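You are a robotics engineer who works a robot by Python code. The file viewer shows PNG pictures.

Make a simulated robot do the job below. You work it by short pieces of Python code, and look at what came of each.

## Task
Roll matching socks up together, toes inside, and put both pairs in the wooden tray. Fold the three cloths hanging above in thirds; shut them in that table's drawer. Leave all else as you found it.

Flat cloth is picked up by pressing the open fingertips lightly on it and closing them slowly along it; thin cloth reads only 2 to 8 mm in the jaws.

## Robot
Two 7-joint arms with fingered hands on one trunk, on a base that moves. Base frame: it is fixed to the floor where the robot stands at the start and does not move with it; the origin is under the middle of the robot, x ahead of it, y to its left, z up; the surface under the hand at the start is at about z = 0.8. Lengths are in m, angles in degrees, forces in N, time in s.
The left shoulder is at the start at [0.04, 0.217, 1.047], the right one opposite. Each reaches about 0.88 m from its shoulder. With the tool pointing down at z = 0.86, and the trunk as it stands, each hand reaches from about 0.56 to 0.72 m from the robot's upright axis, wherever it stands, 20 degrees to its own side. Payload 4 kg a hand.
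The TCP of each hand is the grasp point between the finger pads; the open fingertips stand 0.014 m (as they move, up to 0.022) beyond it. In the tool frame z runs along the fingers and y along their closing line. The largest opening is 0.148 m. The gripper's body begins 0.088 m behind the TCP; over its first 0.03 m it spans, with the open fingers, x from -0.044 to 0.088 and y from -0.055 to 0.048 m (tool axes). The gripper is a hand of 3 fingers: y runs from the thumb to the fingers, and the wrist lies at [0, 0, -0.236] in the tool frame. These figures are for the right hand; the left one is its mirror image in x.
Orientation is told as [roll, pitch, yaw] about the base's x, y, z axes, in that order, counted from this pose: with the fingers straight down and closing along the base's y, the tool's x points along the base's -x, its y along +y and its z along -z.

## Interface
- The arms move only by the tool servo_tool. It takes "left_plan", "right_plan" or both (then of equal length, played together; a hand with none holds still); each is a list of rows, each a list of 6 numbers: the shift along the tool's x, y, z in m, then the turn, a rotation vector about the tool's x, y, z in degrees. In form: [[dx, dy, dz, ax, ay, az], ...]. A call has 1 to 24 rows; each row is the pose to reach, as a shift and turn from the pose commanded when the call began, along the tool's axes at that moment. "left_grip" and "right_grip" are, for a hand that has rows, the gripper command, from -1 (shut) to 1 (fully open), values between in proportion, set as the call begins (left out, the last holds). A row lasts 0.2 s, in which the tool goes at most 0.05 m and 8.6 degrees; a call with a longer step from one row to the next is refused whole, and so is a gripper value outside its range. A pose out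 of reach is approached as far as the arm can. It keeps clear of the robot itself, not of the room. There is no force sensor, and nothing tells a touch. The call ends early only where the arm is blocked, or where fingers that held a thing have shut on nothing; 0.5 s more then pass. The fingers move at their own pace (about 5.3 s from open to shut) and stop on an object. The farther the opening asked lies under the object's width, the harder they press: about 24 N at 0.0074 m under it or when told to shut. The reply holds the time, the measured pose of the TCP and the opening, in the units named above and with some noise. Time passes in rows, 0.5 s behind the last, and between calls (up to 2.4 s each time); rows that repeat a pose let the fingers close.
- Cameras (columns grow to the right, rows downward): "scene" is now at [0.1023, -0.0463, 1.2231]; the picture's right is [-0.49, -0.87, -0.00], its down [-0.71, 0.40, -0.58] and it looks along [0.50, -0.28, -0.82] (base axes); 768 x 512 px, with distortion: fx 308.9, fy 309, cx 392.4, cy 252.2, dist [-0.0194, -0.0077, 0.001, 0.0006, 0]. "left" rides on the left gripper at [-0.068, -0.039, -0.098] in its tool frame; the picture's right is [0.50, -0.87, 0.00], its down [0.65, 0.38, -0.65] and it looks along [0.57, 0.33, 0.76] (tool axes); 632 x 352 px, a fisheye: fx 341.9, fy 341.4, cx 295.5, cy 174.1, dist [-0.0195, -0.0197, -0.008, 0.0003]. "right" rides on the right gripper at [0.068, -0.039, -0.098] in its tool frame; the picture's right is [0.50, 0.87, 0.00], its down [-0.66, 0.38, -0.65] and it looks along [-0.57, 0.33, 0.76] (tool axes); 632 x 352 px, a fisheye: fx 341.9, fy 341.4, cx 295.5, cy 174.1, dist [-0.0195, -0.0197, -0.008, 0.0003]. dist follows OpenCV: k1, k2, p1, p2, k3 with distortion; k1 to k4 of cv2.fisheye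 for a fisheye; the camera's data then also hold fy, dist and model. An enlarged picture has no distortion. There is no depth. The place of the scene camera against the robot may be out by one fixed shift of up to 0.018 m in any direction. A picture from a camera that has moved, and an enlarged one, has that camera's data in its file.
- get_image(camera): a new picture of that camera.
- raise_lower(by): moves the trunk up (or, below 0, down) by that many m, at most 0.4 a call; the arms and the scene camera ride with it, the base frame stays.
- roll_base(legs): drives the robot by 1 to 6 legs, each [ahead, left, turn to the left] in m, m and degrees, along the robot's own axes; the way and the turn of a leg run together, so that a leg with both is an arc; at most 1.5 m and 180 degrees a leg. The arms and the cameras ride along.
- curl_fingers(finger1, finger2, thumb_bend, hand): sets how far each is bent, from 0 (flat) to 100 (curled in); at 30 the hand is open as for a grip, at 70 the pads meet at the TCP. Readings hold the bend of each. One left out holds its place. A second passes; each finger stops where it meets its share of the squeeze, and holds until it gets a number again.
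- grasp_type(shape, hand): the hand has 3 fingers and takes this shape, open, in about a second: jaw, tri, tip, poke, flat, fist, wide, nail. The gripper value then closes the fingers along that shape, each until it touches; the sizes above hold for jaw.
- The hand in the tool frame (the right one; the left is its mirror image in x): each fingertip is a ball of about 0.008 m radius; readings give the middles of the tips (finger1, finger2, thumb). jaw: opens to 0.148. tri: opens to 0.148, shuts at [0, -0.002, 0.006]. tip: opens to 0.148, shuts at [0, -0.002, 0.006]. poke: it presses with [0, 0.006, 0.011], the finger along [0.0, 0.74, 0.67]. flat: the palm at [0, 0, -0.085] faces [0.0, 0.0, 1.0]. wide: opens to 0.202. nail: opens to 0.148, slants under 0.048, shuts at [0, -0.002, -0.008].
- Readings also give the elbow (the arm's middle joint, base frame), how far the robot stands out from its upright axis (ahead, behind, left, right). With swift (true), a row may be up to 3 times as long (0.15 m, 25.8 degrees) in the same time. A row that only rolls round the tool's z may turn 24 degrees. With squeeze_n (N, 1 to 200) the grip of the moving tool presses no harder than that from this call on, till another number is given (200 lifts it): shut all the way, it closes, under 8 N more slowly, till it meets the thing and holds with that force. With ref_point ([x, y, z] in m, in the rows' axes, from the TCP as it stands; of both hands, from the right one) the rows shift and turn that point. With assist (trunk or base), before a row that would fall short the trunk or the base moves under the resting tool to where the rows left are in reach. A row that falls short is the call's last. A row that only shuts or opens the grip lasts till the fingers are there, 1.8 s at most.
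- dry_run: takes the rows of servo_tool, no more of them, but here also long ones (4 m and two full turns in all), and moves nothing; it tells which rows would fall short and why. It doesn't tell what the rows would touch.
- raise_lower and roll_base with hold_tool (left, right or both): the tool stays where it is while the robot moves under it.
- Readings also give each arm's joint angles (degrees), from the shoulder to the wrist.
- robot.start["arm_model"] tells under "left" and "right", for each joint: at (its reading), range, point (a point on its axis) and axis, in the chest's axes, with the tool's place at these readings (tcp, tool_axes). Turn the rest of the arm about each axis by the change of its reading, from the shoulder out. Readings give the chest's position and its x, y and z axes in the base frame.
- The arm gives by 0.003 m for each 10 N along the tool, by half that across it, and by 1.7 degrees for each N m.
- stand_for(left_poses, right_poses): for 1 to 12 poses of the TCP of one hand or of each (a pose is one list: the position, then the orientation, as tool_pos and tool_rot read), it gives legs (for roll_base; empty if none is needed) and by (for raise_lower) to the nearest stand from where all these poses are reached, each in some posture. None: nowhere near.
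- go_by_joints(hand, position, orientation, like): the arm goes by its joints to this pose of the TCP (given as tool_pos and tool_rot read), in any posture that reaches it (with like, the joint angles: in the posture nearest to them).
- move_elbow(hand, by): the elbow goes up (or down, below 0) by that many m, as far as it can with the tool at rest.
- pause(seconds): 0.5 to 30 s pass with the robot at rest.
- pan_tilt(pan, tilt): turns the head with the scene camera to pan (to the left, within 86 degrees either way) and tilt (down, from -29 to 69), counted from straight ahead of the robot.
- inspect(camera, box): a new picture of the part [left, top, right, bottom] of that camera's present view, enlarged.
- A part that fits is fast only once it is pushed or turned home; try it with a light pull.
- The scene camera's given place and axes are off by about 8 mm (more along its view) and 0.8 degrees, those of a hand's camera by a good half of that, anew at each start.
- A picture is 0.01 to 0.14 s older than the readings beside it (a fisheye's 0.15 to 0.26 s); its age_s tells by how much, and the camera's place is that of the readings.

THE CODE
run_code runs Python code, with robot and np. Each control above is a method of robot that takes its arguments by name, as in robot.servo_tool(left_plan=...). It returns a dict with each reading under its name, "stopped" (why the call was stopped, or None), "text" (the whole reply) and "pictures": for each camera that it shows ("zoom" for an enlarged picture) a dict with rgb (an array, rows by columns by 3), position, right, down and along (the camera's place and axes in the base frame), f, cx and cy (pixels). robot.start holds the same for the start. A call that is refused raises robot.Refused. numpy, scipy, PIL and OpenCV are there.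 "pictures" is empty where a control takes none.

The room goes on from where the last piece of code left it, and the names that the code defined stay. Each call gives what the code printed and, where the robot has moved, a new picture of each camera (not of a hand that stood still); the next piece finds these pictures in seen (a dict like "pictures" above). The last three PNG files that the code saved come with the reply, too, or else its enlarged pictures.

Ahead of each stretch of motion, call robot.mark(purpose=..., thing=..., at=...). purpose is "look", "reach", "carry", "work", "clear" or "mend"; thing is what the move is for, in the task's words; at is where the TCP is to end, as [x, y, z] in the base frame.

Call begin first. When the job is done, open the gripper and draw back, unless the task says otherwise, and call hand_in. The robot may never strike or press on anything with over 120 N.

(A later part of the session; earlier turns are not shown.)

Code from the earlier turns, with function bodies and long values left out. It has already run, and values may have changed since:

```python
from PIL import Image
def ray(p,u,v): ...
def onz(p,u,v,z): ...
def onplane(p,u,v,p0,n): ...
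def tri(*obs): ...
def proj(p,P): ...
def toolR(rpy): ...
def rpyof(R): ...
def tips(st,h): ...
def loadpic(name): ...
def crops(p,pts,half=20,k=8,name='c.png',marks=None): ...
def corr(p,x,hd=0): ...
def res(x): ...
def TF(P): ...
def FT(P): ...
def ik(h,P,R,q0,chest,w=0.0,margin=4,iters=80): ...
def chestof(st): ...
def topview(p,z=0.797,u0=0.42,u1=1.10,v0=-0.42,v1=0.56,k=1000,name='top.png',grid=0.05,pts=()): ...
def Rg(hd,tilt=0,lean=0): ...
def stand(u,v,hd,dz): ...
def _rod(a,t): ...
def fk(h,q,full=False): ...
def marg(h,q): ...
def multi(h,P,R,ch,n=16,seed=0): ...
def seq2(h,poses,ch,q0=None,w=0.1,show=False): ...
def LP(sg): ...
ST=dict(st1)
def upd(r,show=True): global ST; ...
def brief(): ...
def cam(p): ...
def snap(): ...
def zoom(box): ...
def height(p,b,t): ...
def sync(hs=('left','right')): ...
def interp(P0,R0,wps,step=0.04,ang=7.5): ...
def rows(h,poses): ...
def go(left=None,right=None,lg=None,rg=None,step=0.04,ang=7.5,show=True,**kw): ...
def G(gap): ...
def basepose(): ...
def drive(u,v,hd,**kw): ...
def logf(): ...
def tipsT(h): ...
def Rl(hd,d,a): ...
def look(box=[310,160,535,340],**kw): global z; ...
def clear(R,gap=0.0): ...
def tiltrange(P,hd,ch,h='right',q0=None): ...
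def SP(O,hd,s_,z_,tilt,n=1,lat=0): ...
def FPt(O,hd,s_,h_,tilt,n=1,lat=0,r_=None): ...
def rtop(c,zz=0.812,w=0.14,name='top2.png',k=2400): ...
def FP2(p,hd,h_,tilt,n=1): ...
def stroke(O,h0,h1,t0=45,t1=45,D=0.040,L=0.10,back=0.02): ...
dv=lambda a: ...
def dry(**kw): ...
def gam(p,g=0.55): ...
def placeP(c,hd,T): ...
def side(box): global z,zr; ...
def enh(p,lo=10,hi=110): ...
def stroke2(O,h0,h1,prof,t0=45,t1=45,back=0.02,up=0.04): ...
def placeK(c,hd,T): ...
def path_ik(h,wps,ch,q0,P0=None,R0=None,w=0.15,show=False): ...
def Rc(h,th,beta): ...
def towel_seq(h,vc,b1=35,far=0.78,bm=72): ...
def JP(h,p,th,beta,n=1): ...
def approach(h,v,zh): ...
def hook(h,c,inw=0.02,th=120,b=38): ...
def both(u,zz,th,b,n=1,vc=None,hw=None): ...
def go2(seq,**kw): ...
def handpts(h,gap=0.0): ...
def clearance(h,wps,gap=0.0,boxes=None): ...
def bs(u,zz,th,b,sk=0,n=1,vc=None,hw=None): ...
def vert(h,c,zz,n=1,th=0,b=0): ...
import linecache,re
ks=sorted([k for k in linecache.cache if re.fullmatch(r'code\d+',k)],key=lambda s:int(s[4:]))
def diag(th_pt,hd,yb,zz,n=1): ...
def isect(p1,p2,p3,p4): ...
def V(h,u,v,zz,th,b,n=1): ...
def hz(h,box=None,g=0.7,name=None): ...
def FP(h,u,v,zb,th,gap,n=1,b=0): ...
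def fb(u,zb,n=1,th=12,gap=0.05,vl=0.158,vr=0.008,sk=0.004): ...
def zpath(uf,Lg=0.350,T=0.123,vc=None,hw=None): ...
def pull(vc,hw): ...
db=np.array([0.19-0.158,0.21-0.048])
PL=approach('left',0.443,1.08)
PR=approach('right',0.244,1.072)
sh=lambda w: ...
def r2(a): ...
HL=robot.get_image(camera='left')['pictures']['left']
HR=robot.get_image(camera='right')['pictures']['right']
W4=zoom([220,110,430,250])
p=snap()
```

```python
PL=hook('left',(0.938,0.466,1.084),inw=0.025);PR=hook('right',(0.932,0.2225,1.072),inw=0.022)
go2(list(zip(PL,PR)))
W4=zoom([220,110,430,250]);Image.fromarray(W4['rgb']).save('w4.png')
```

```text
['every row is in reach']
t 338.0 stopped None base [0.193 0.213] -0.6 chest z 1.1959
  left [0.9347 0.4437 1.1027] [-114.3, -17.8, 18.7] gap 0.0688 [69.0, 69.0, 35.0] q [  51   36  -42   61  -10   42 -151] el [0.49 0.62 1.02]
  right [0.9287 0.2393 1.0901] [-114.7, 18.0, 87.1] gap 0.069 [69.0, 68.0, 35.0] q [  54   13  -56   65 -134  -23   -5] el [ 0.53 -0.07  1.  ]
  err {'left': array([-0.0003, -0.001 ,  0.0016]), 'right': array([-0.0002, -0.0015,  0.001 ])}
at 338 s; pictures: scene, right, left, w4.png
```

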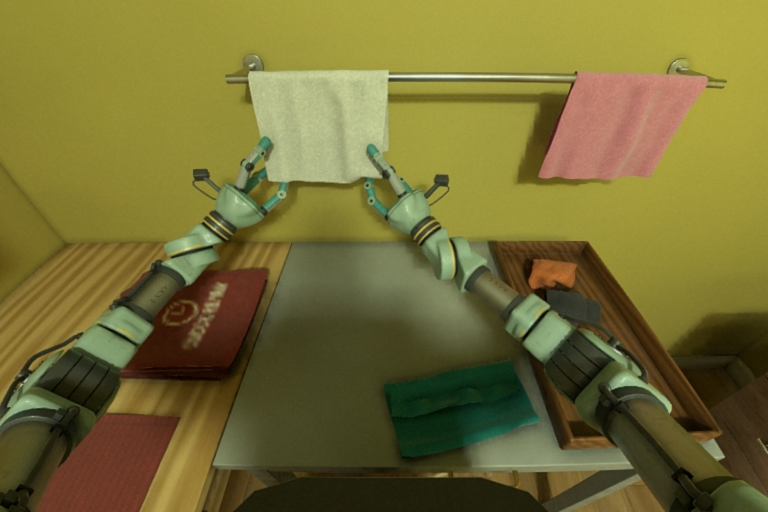

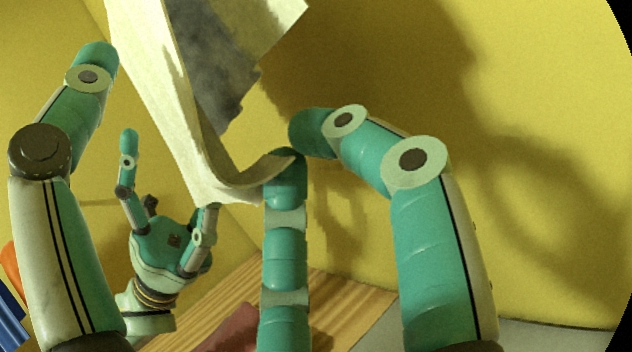

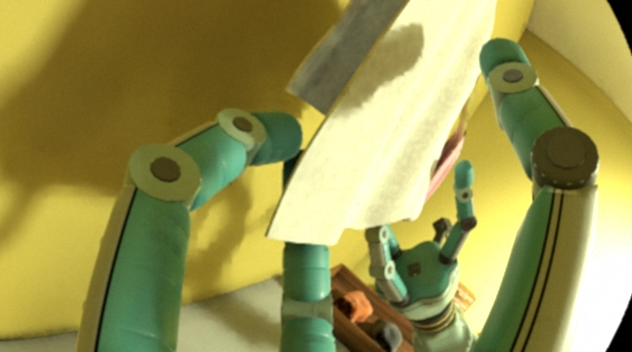

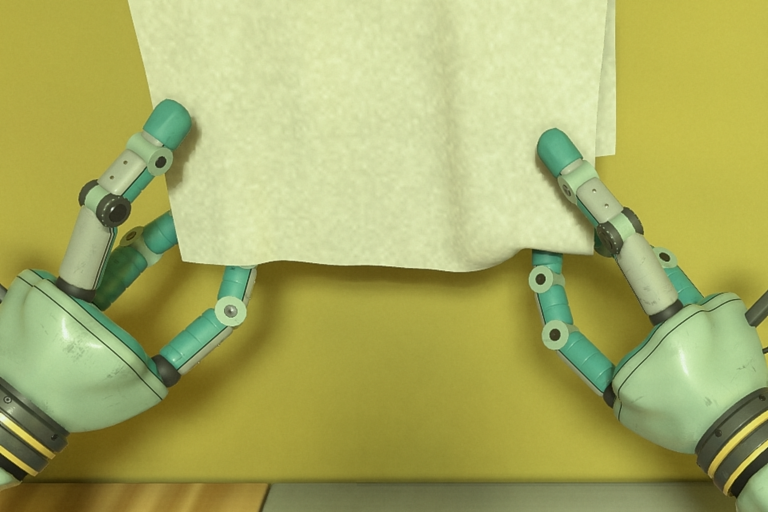

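```python
zr=hz('right',[130,60,370,260],1.5);zl=hz('left',[220,80,420,280],1.5)
HR=seen['right'];HL=seen['left']
for nm,obs in [('wr',[(HR,295,160),(W4,592,255)]),('wr2',[(HR,215,182),(W4,592,255)]),('wl',[(HL,267,236),(W4,182,261)]),('backR',[(HR,308,5),(W4,616,154)])]:
    x,e=tri(*obs);print(nm,np.round(TF(x),4),e)
print(np.round(tipsT('right'),3),np.round(tipsT('left'),3))
```

```text
wr [0.9196 0.2228 1.0887] [0.0053, 0.0053]
wr2 [0.896  0.2222 1.0999] [0.0039, 0.0039]
wl [0.9192 0.4616 1.081 ] [0.0, 0.0]
backR [0.9516 0.2084 1.1305] [0.0009, 0.0009]
[[0.94  0.235 1.09 ]
 [0.93  0.249 1.085]
 [0.893 0.243 1.16 ]] [[0.945 0.447 1.104]
 [0.937 0.434 1.098]
 [0.9   0.44  1.172]]
at 338 s; pictures: zr.png, zl.png
```

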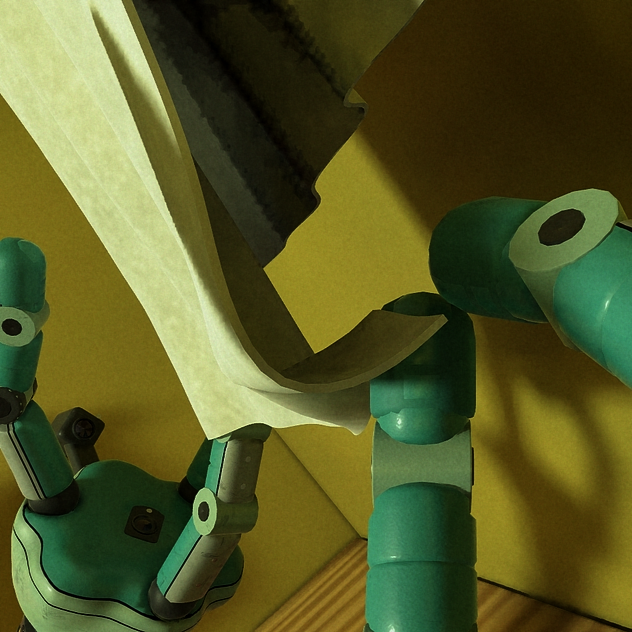

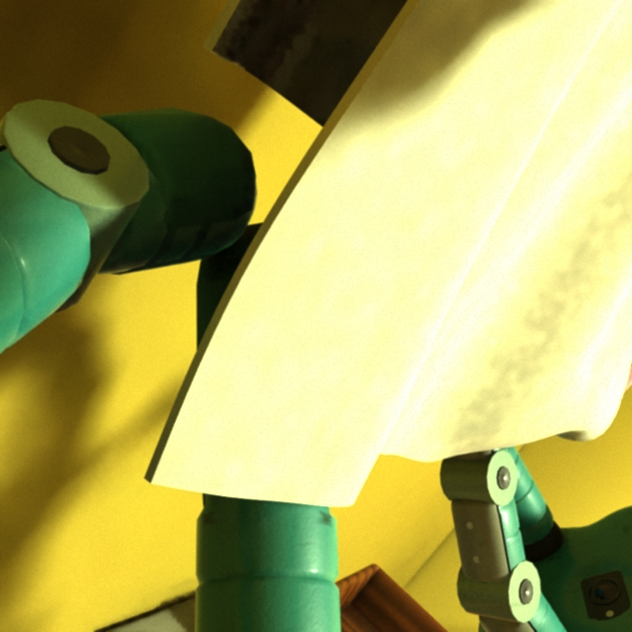

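```python
h='right';v=0.2445
Hh=handpts(h,0.0);w=JP(h,[0.963,v,1.086],120,38);print(np.round(np.c_[np.array(w[0])+TF(Hh[4:12,:3]@w[1].T),Hh[4:12,3]],3))
PR=[JP(h,[0.945,v,1.06],120,38,2),JP(h,[0.965,v,1.064],122,38,2),JP(h,[0.965,v,1.087],124,38,2),JP(h,[0.945,v,1.089],124,38,2),JP(h,[0.925,v,1.092],122,38,2)]
assert 'every row' in dry(right=PR)
robot.mark(purpose='mend',thing='white cloth right corner',at=list(FT(PR[-1][0])))
go(right=PR)
zr=hz('right',[130,60,370,260],1.5)
W4=zoom([220,110,430,250]);Image.fromarray(W4['rgb']).save('w4.png')
```

```text
[[0.962 0.191 1.066 0.013]
 [0.967 0.218 1.079 0.012]
 [0.967 0.239 1.088 0.008]
 [0.924 0.158 1.045 0.018]
 [0.924 0.247 1.044 0.013]
 [0.945 0.251 1.066 0.012]
 [0.959 0.25  1.084 0.008]
 [0.887 0.213 1.024 0.018]]
['every row is in reach']
t 340.6 stopped None base [0.193 0.213] -0.6 chest z 1.1959
  left [0.9343 0.4439 1.1025] [-114.3, -17.8, 18.7] gap 0.0688 [69.0, 69.0, 35.0] q [  51   36  -42   61  -10   42 -151] el [0.49 0.62 1.02]
  right [0.9183 0.2392 1.0943] [-116.4, 19.3, 86.4] gap 0.069 [69.0, 68.0, 35.0] q [  53   14  -56   67 -132  -23   -8] el [ 0.53 -0.07  1.  ]
  err {'right': array([-0.0006, -0.0016,  0.0014])}
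at 341 s; pictures: scene, right, zr.png, w4.png
```

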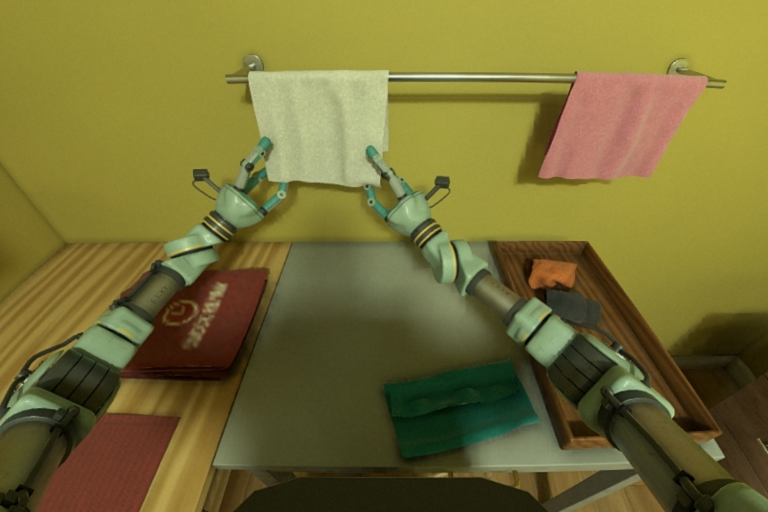

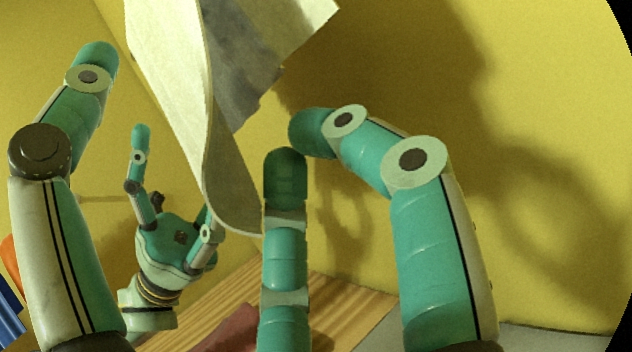

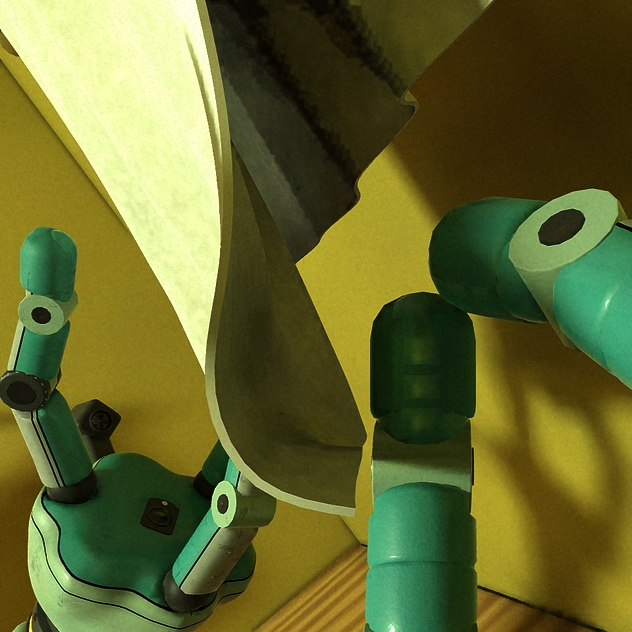

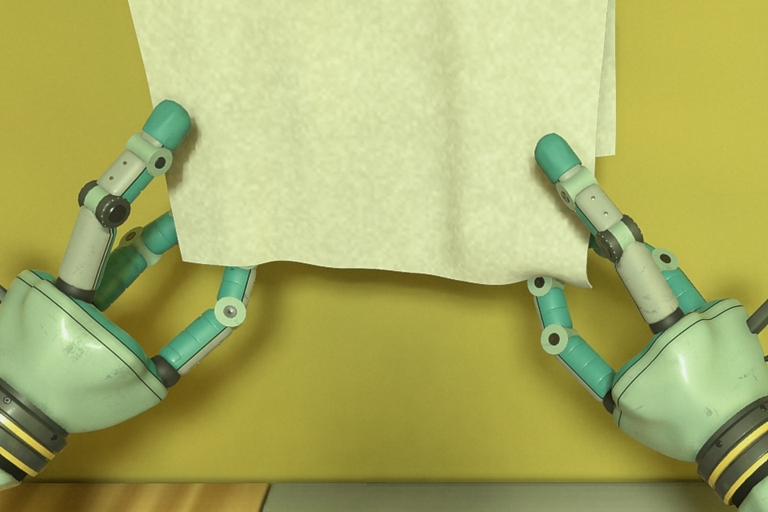

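```python
robot.mark(purpose='reach',thing='white cloth',at=ST['right_tool_pos'])
upd(robot.curl_fingers(finger1=70,finger2=70,thumb_bend=74,hand='left'),False)
upd(robot.curl_fingers(finger1=70,finger2=70,thumb_bend=74,hand='right'))
VC=0.343;HW=0.099
robot.mark(purpose='carry',thing='white cloth',at=list(FT([0.64,0.244,1.19])))
P_=pull(VC,HW)
go2(P_[:2],lg=-1,rg=-1)
zr=hz('right',[170,40,410,280],1.3);zl=hz('left',[190,40,430,280],1.3)
W4=zoom([220,70,440,217]);Image.fromarray(W4['rgb']).save('w4.png')
```

```text
t 343.5 stopped None base [0.193 0.213] -0.6 chest z 1.1959
  left [0.9344 0.4439 1.1024] [-114.3, -17.8, 18.7] gap 0.0008 [69.0, 69.0, 69.0] q [  51   36  -42   61  -10   42 -151] el [0.49 0.62 1.02]
  right [0.9183 0.2392 1.0944] [-116.4, 19.4, 86.4] gap 0.0021 [69.0, 69.0, 69.0] q [  53   14  -56   67 -132  -24   -8] el [ 0.53 -0.07  1.  ]
['every row is in reach']
t 345.9 stopped None base [0.193 0.213] -0.6 chest z 1.1968
  left [0.8348 0.4456 1.1388] [-103.0, -17.7, 0.3] gap 0.0 [70.0, 70.0, 70.0] q [  57   56  -56   83  -12   42 -132] el [0.43 0.71 1.09]
  right [0.8347 0.2369 1.1382] [-103.0, 17.7, 105.8] gap 0.0 [70.0, 71.0, 69.0] q [  63   31  -67   94 -128   -4   -1] el [ 0.53 -0.17  1.06]
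  err {'left': array([-0.0005, -0.0013,  0.0014]), 'right': array([-0.0006, -0.0022,  0.0008])}
at 346 s; pictures: scene, right, left, zr.png, zl.png, w4.png
```

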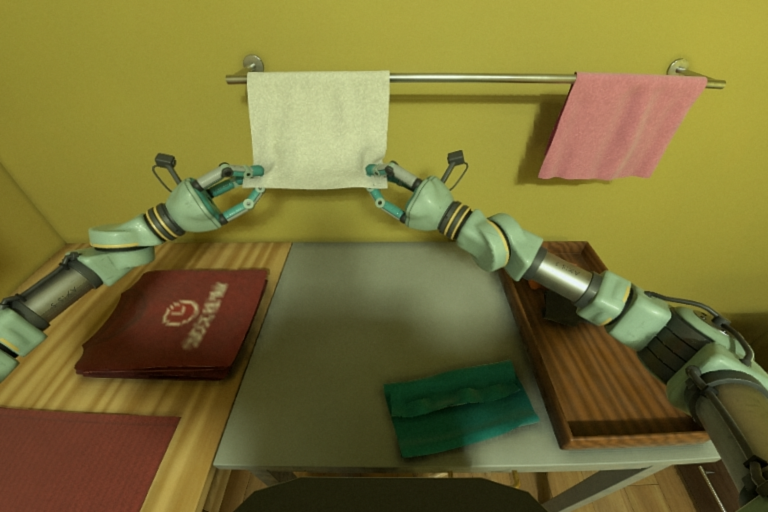

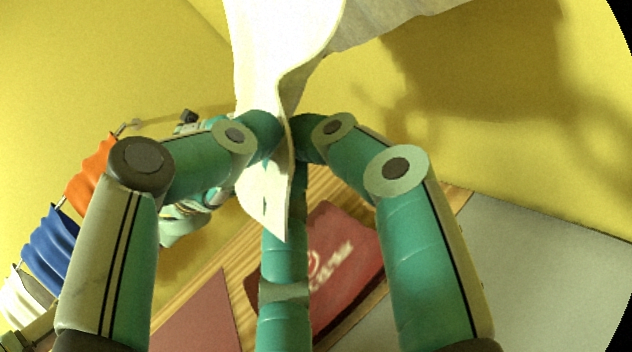

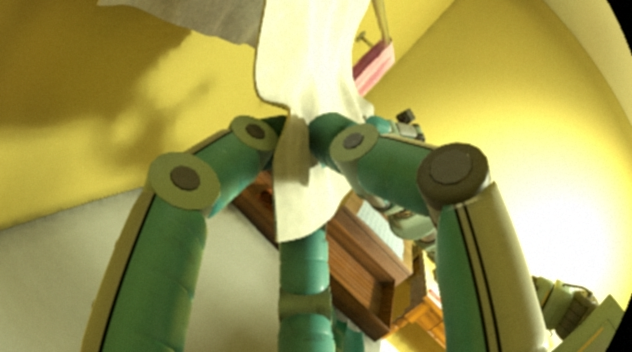

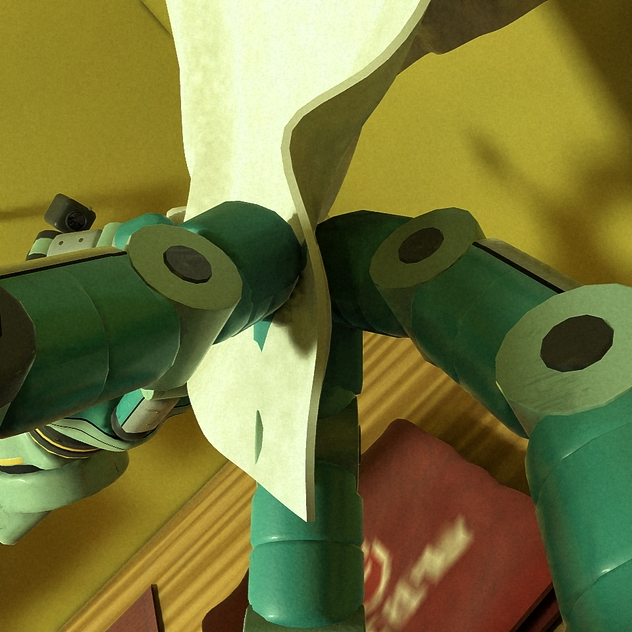

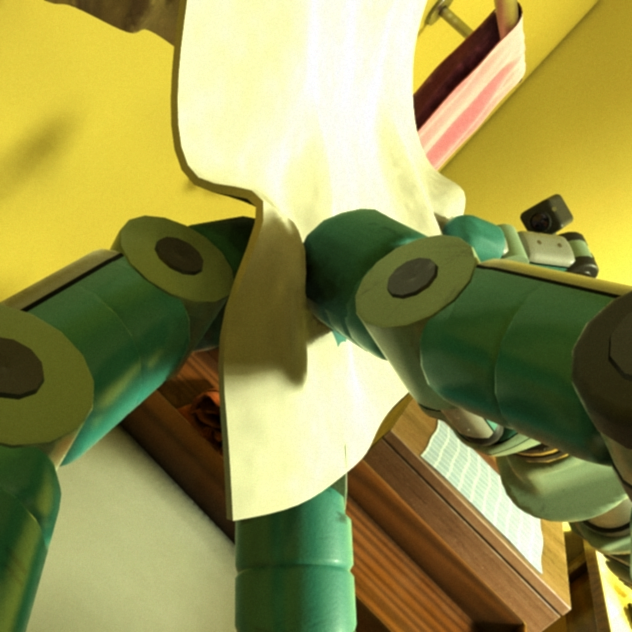

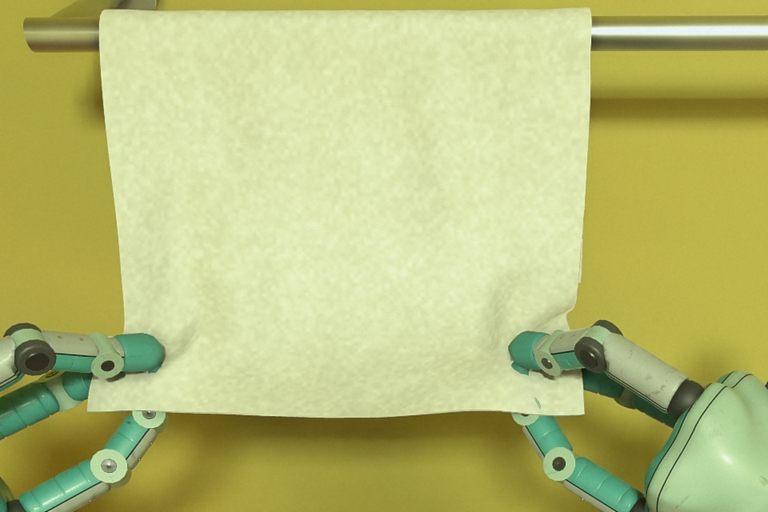

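```python
print([np.round(TF(tri(*o)[0]),3) for o in ([(zr,308,520),(W4,584,414)],[(zl,232,519),(W4,88,411)])],np.round(tipsT('left')[2],3),np.round(tipsT('right')[2],3))
HW=0.100
go2([both(0.76,1.165,88,64,4,vc=0.347),both(0.685,1.185,52,64,5,vc=0.352),both(0.645,1.19,36,60,3,vc=0.356)])
z=zoom([170,60,470,460]);Image.fromarray(z['rgb']).save('z.png')
```

```text
[array([0.811, 0.212, 1.127]), array([0.819, 0.468, 1.122])] [0.835 0.441 1.149] [0.834 0.242 1.148]
['every row is in reach']
t 349.5 stopped None base [0.193 0.213] -0.6 chest z 1.1959
  left [0.6458 0.4596 1.1968] [-55.6, 44.3, 7.5] gap 0.0 [70.0, 70.0, 70.0] q [109  80 -93 111 -52  62 -17] el [0.33 0.78 1.23]
  right [0.6463 0.2491 1.1956] [-55.3, -44.3, 98.3] gap 0.0 [70.0, 71.0, 69.0] q [  84   37  -61  125 -116   59   55] el [ 0.54 -0.21  1.18]
  err {'left': array([-0.0007, -0.0016,  0.002 ]), 'right': array([-0.0002, -0.0017,  0.0008])}
at 350 s; pictures: scene, right, left, z.png
```

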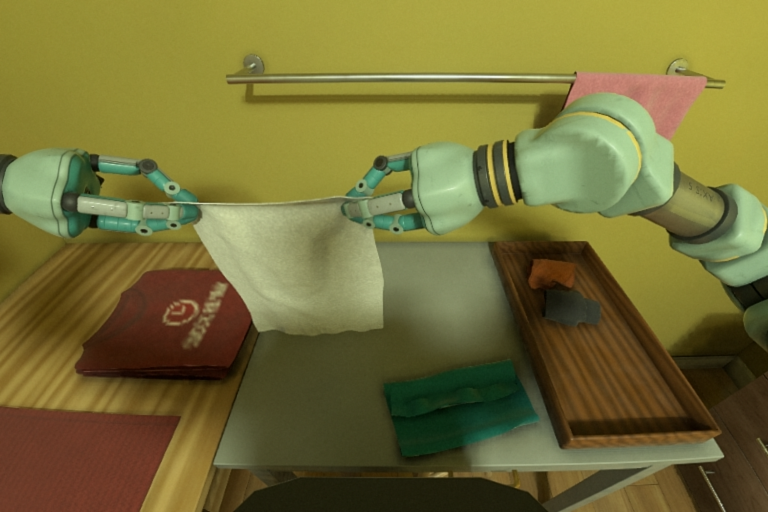

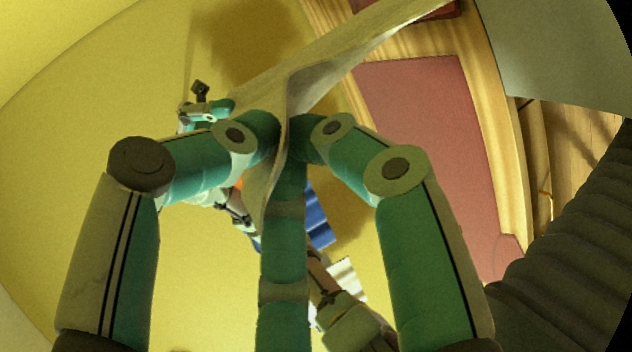

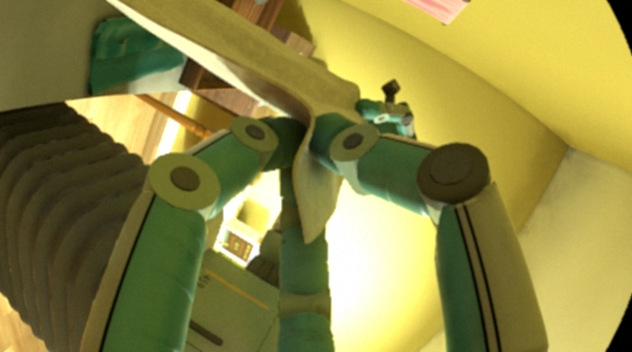

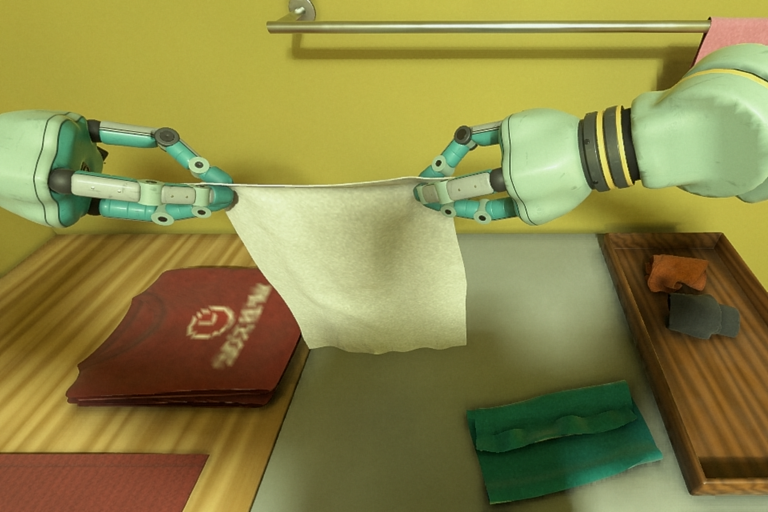

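```python
z=zoom([170,170,470,420]);Image.fromarray(z['rgb']).save('z.png')
print(proj(z,FT([[0.645,0.48,0.845],[0.645,0.232,0.845]])))
HR=robot.get_image(camera='right')['pictures']['right'];HL=robot.get_image(camera='left')['pictures']['left']
Image.fromarray(np.vstack([HL['rgb'],HR['rgb']])).save('h.png')
```

```text
[[247.9817 383.2533]
 [504.8979 380.9349]]
at 352 s; pictures: z.png, h.png
```

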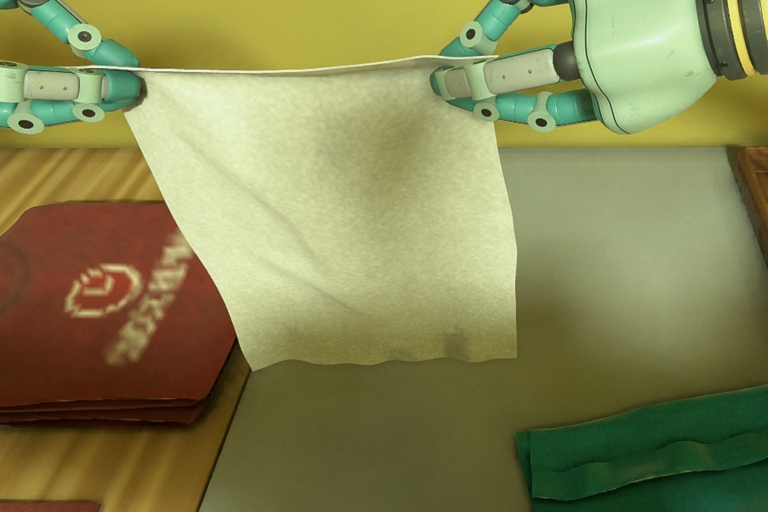

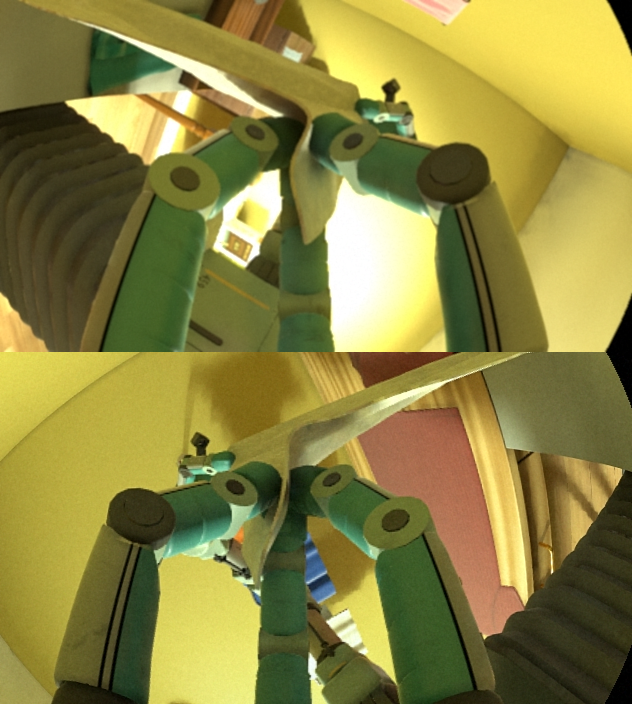

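```python
n_=FT([1,0,0])
for uu in(0.645,0.66): print(uu,[np.round(TF(onplane(z,a,b,n_*uu,n_)),3) for a,b in[(254,371),(516,357)]])
VC=0.358;LG=0.344
land,rv1,rv2,fin=zpath(0.74,Lg=LG)
robot.mark(purpose='work',thing='white cloth',at=list(FT([0.628,VC-HW,1.077])))
go2(land)
z=zoom([170,170,470,420]);Image.fromarray(z['rgb']).save('z.png')
```

```text
0.645 [array([0.645, 0.467, 0.867]), array([0.645, 0.22 , 0.887])]
0.66 [array([0.66 , 0.48 , 0.842]), array([0.66 , 0.221, 0.863])]
['every row is in reach']
t 357.6 stopped None base [0.193 0.213] -0.6 chest z 1.196
  left [0.6299 0.4613 1.0827] [-26.6, 46.8, 33.0] gap 0.0 [71.0, 70.0, 70.0] q [ 106   79 -102  114  -64   63   -2] el [0.34 0.78 1.22]
  right [0.6305 0.2516 1.0826] [-26.8, -46.7, 73.3] gap 0.0 [70.0, 71.0, 69.0] q [  79   35  -69  125 -119   65   64] el [ 0.54 -0.2   1.15]
  err {'left': array([-0.0007, -0.0013,  0.0008]), 'right': array([-0.0001, -0.0018,  0.0007])}
at 358 s; pictures: scene, right, left, z.png
```

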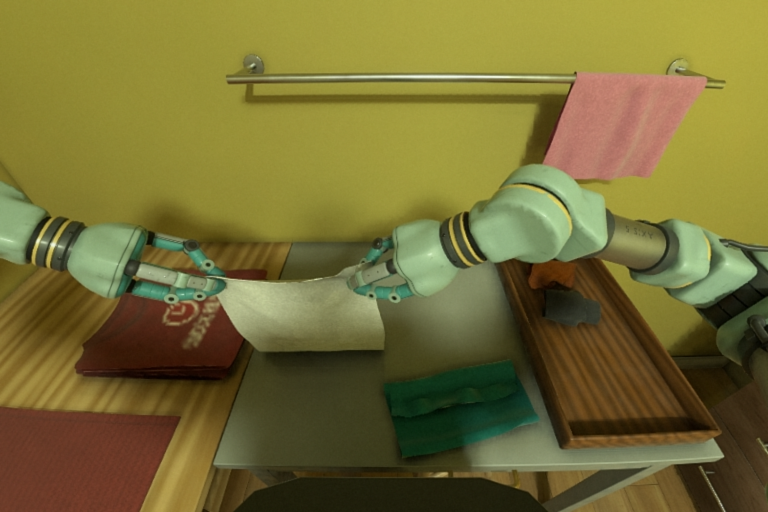

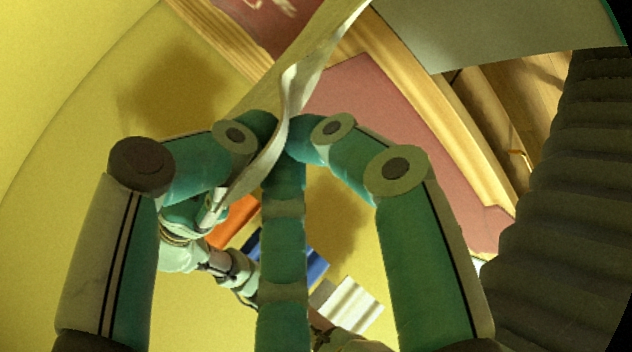

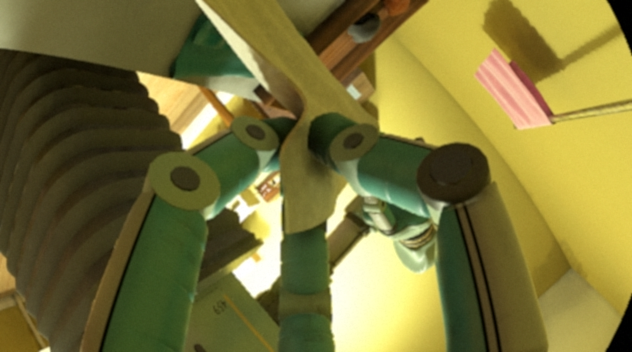

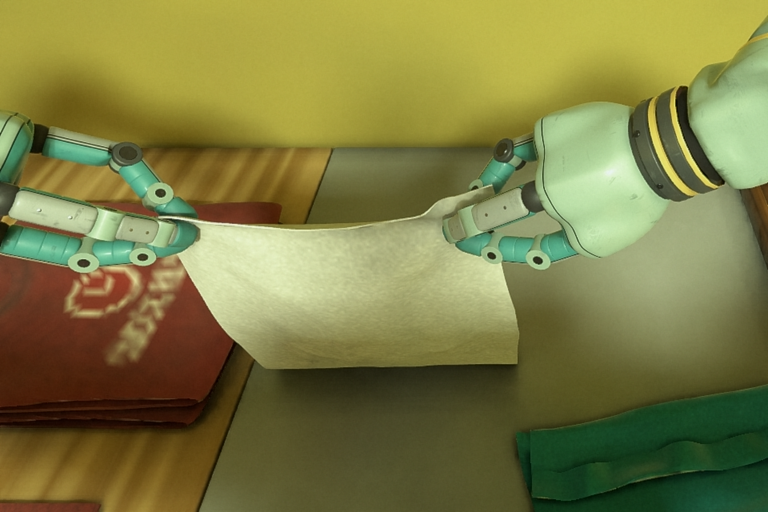

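```python
robot.mark(purpose='work',thing='white cloth',at=list(FT([0.609,VC-HW,1.018])))
go2([both(0.609,1.018,16,26,4)])
z=zoom([170,220,470,420]);Image.fromarray(z['rgb']).save('z.png')
HR=robot.get_image(camera='right')['pictures']['right'];HL=robot.get_image(camera='left')['pictures']['left']
print(proj(HL,FT([[0.74,0.233,0.8],[0.617,0.233,0.8]])),proj(HR,FT([[0.74,0.483,0.8],[0.617,0.483,0.8]])))
print([np.round(TF(onz(z,a,b,0.805)),3) for a,b in[(265,368),(518,364)]])
```

```text
['every row is in reach']
t 359.1 stopped None base [0.193 0.213] -0.6 chest z 1.1975
  left [0.6108 0.4588 1.0252] [-17.7, 24.9, 45.4] gap 0.0 [71.0, 70.0, 70.0] q [ 112   74 -109  129  -99   68   31] el [0.36 0.77 1.24]
  right [0.6112 0.2536 1.0253] [-17.7, -25.0, 60.6] gap 0.0 [70.0, 71.0, 69.0] q [  90   24  -83  126 -132   86   75] el [ 0.58 -0.13  1.2 ]
  err {'left': array([-0.0006, -0.0019,  0.0009]), 'right': array([-0.0002, -0.0018,  0.001 ])}
[[373.7155  34.1147]
 [299.8275  91.4713]] [[217.5128  36.6549]
 [291.1142  93.7319]]
[array([0.653, 0.454, 0.805]), array([0.655, 0.248, 0.805])]
at 359 s; pictures: scene, right, left, z.png
```

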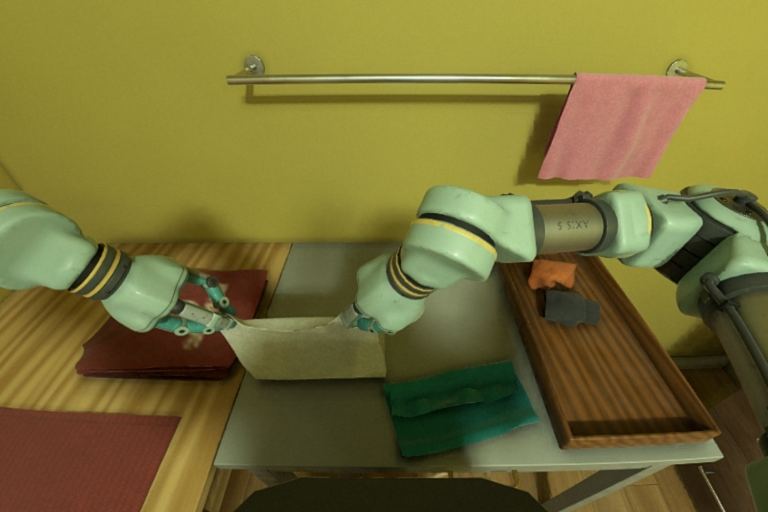

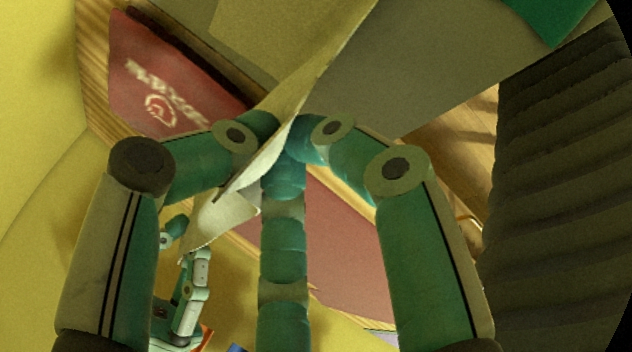

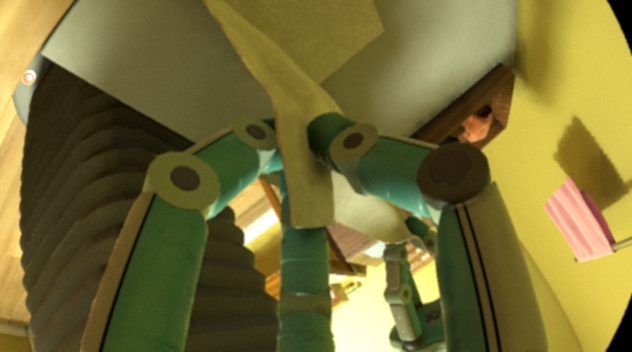

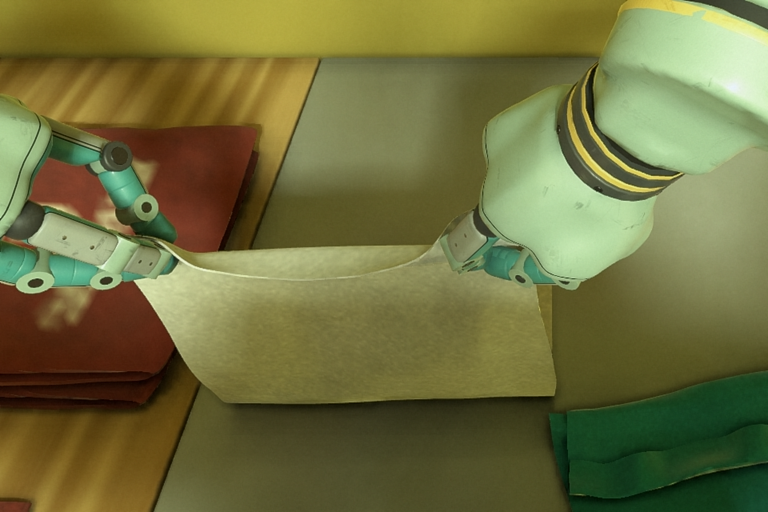

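```python
print('farR',np.round(TF(onz(HL,384,30,0.802)),3),'farL',np.round(TF(onz(HR,209,32,0.802)),3))
print('side',np.round(TF(onz(HL,322,82,0.802)),3),np.round(TF(onz(HR,275,85,0.802)),3))
for zz in(0.803,0.812):print([np.round(TF(onz(z,a,b,zz)),3) for a,b in[(226,403),(556,396)]])
```

```text
farR [0.755 0.23  0.802] farL [0.753 0.483 0.802]
side [0.647 0.223 0.802] [0.64  0.487 0.802]
[array([0.625, 0.477, 0.803]), array([0.628, 0.217, 0.803])]
[array([0.621, 0.473, 0.812]), array([0.624, 0.216, 0.812])]
at 359 s; pictures: none, as the robot has not moved
```

```python
robot.mark(purpose='work',thing='white cloth',at=list(FT([0.752,VC-HW,0.896])))
seq=[both(0.675,0.968,10,26,4),both(0.735,0.918,4,26,3),both(0.753,0.896,3,26,2)]
print(clearance('left',[a for a,b in seq]))
go2(seq)
z=zoom([200,240,440,400]);Image.fromarray(z['rgb']).save('z.png')
HR=robot.get_image(camera='right')['pictures']['right'];HL=robot.get_image(camera='left')['pictures']['left']
p=snap();topview(p,z=0.804,u0=0.55,u1=0.92,v0=0.15,v1=0.57,k=1800,name='top.png')
```

```text
{'table': 0.085, 'tray': 0.52, 'shirts': 0.054}
['every row is in reach']
t 361.9 stopped None base [0.193 0.213] -0.6 chest z 1.195
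  left [0.7566 0.4595 0.9022] [-3.6, 25.7, 51.4] gap 0.0 [71.0, 70.0, 70.0] q [  93   48 -111   82  -80   67    4] el [0.5  0.68 1.2 ]
  right [0.7563 0.2536 0.9024] [-3.3, -25.9, 54.4] gap 0.0 [70.0, 71.0, 69.0] q [  79   16  -85   79 -112   77   37] el [ 0.58 -0.08  1.13]
  err {'left': array([-0.0001, -0.0012,  0.0006]), 'right': array([-0.0004, -0.0018,  0.0008])}
at 362 s; pictures: scene, right, left, z.png, top.png
```

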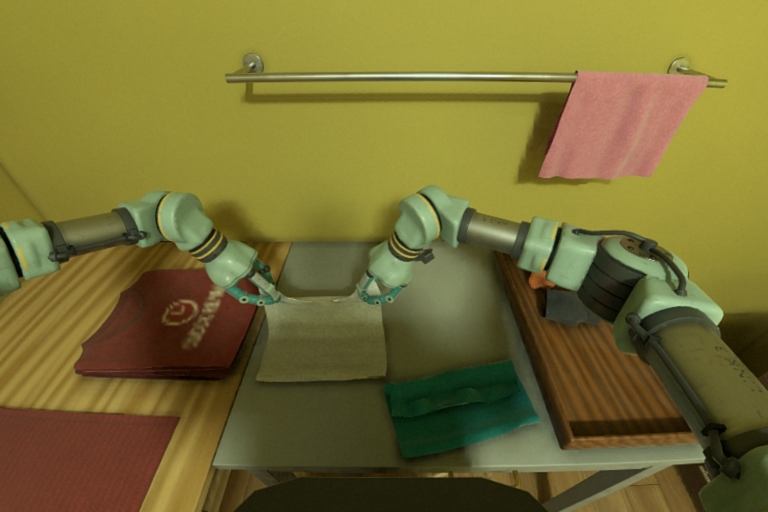

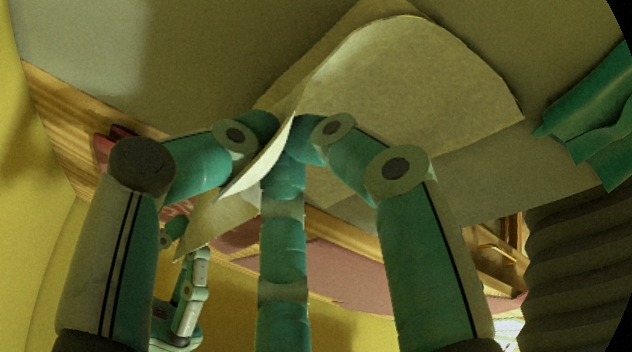

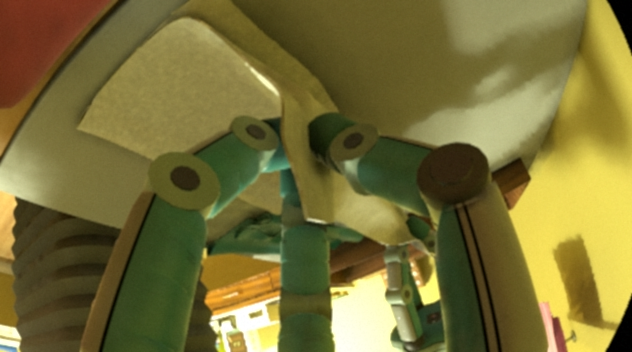

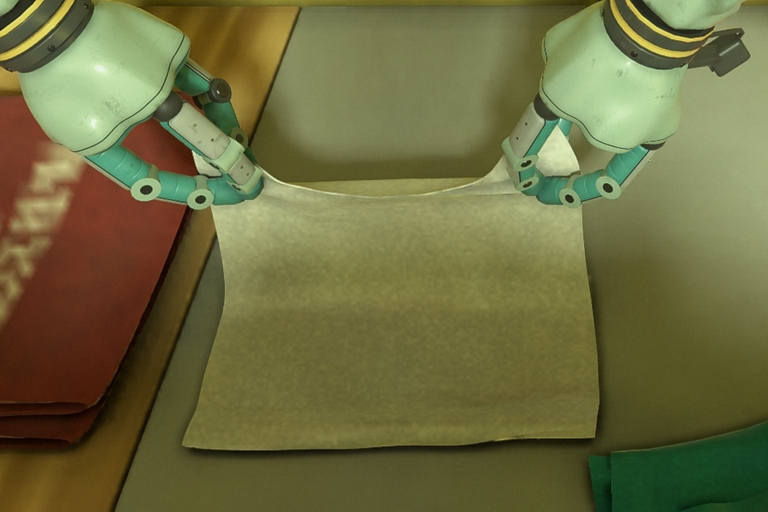

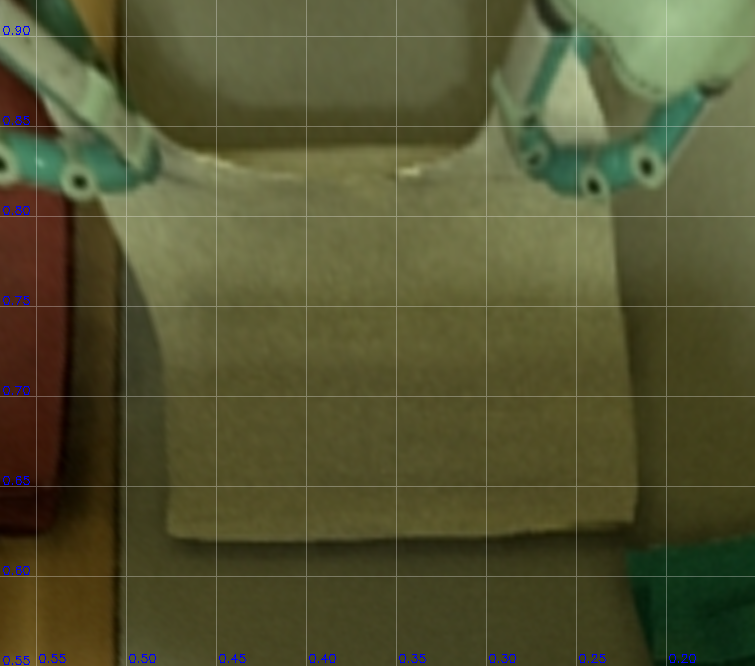

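```python
def b2(u,zz,th,bl,br,n=1,sk=0.0):
    return JP('left',[u-sk,VC+HW,zz],th,bl,n),JP('right',[u+sk,VC-HW,zz],th,br,n)
HW=0.101
seq=[b2(0.722,0.888,13,28,34,3),b2(0.68,0.865,24,30,42,3),b2(0.652,0.841,31,32,48,3),b2(0.649,0.829,32,32,48,2)]
print(clearance('left',[a for a,b in seq]),clearance('right',[b for a,b in seq]))
robot.mark(purpose='work',thing='white cloth',at=list(FT([0.649,VC-HW,0.829])))
go2(seq)
z=zoom([200,270,440,430]);Image.fromarray(z['rgb']).save('z.png')
p=snap();topview(p,z=0.804,u0=0.55,u1=0.92,v0=0.15,v1=0.57,k=1800,name='top.png')
```

```text
{'table': 0.015, 'tray': 0.519, 'shirts': 0.001} {'table': 0.009, 'tray': 0.132, 'shirts': 0.253}
['every row is in reach']
t 364.8 stopped None base [0.193 0.213] -0.6 chest z 1.1957
  left [0.6493 0.4616 0.8365] [-36.4, 26.8, 34.7] gap 0.0 [70.0, 70.0, 70.0] q [  76   71 -112  118 -127   21   47] el [0.38 0.76 1.15]
  right [0.6502 0.2508 0.835 ] [-42.9, -39.1, 83.4] gap 0.0 [70.0, 71.0, 69.0] q [  49   34  -81  113 -154   41   60] el [ 0.47 -0.19  0.99]
  err {'left': array([-0.0004, -0.0005,  0.0011]), 'right': array([-0.0001, -0.0017,  0.0005])}
at 365 s; pictures: scene, right, left, z.png, top.png
```

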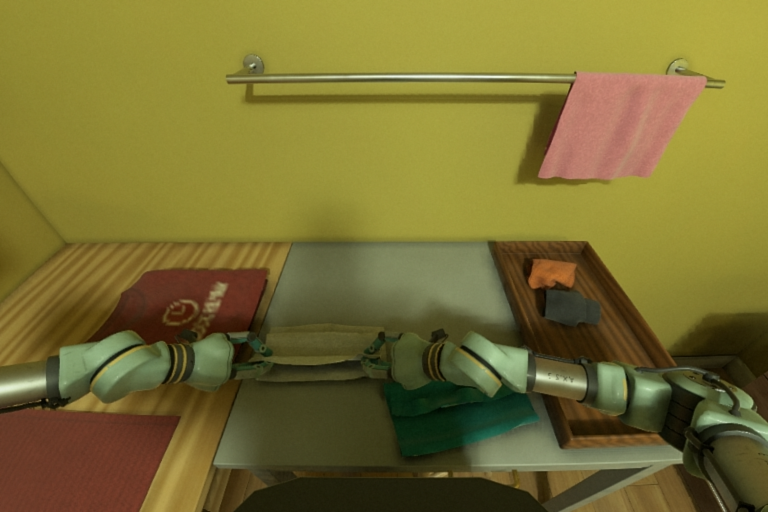

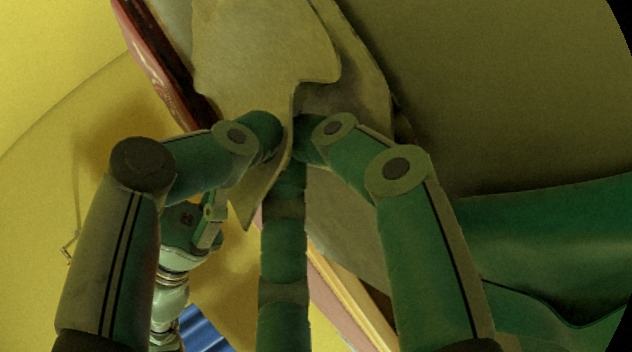

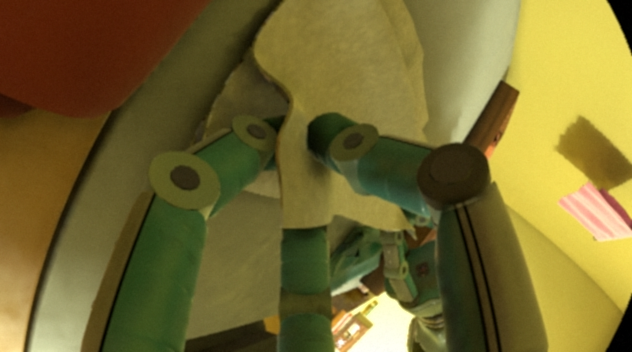

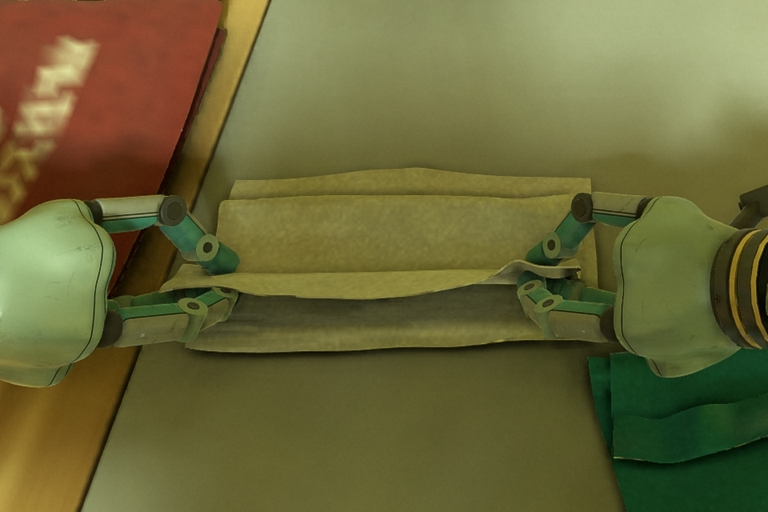

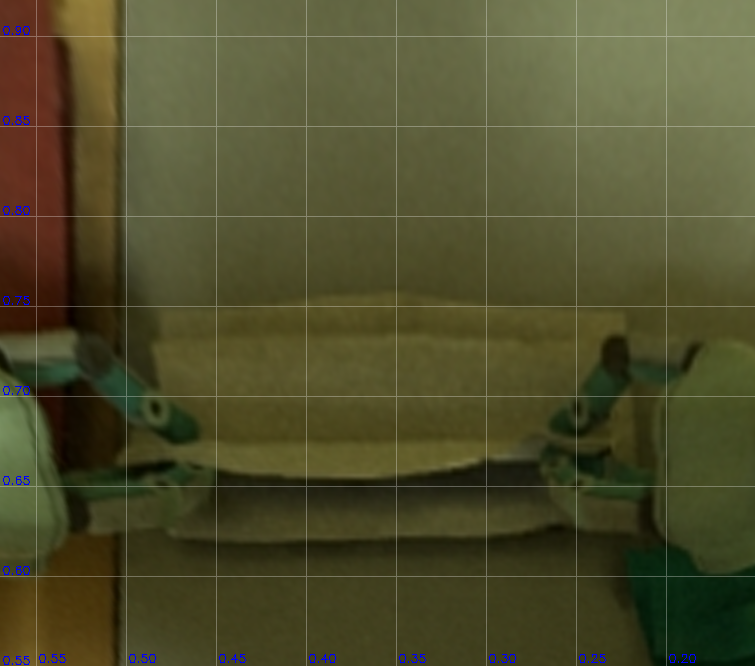

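```python
seq=[b2(0.643,0.831,32,32,48,4),b2(0.622,0.838,30,30,48,2),b2(0.598,0.856,24,30,48,2)]
up=(JP('left',[0.61,0.47,0.94],16,34,3),JP('right',[0.61,0.20,0.94],16,46,3))
print(clearance('left',[a for a,b in seq],0.024),clearance('right',[b for a,b in seq],0.024))
robot.mark(purpose='clear',thing='white cloth',at=list(FT([0.61,0.20,0.94])))
go2(seq+[up],lg=G(0.024),rg=G(0.024))
z=zoom([220,300,420,433]);Image.fromarray(z['rgb']).save('z.png')
p=snap();topview(p,z=0.804,u0=0.55,u1=0.92,v0=0.15,v1=0.57,k=1800,name='top.png')
```

```text
{'table': 0.009, 'tray': 0.51, 'shirts': -0.007} {'table': 0.001, 'tray': 0.132, 'shirts': 0.248}
['every row is in reach']
t 368.0 stopped None base [0.193 0.213] -0.6 chest z 1.1956
  left [0.6121 0.472  0.9472] [-19.1, 32.2, 42.6] gap 0.0249 [63.0, 64.0, 63.0] q [  92   78 -105  123  -93   53   19] el [0.34 0.78 1.19]
  right [0.6125 0.1938 0.9459] [-22.6, -43.8, 68.8] gap 0.0251 [63.0, 63.0, 63.0] q [  64   45  -76  128 -128   57   59] el [ 0.48 -0.24  1.08]
  err {'left': array([-0.0004, -0.0013,  0.0013]), 'right': array([-0.0002, -0.0019,  0.0008])}
at 368 s; pictures: scene, right, left, z.png, top.png
```

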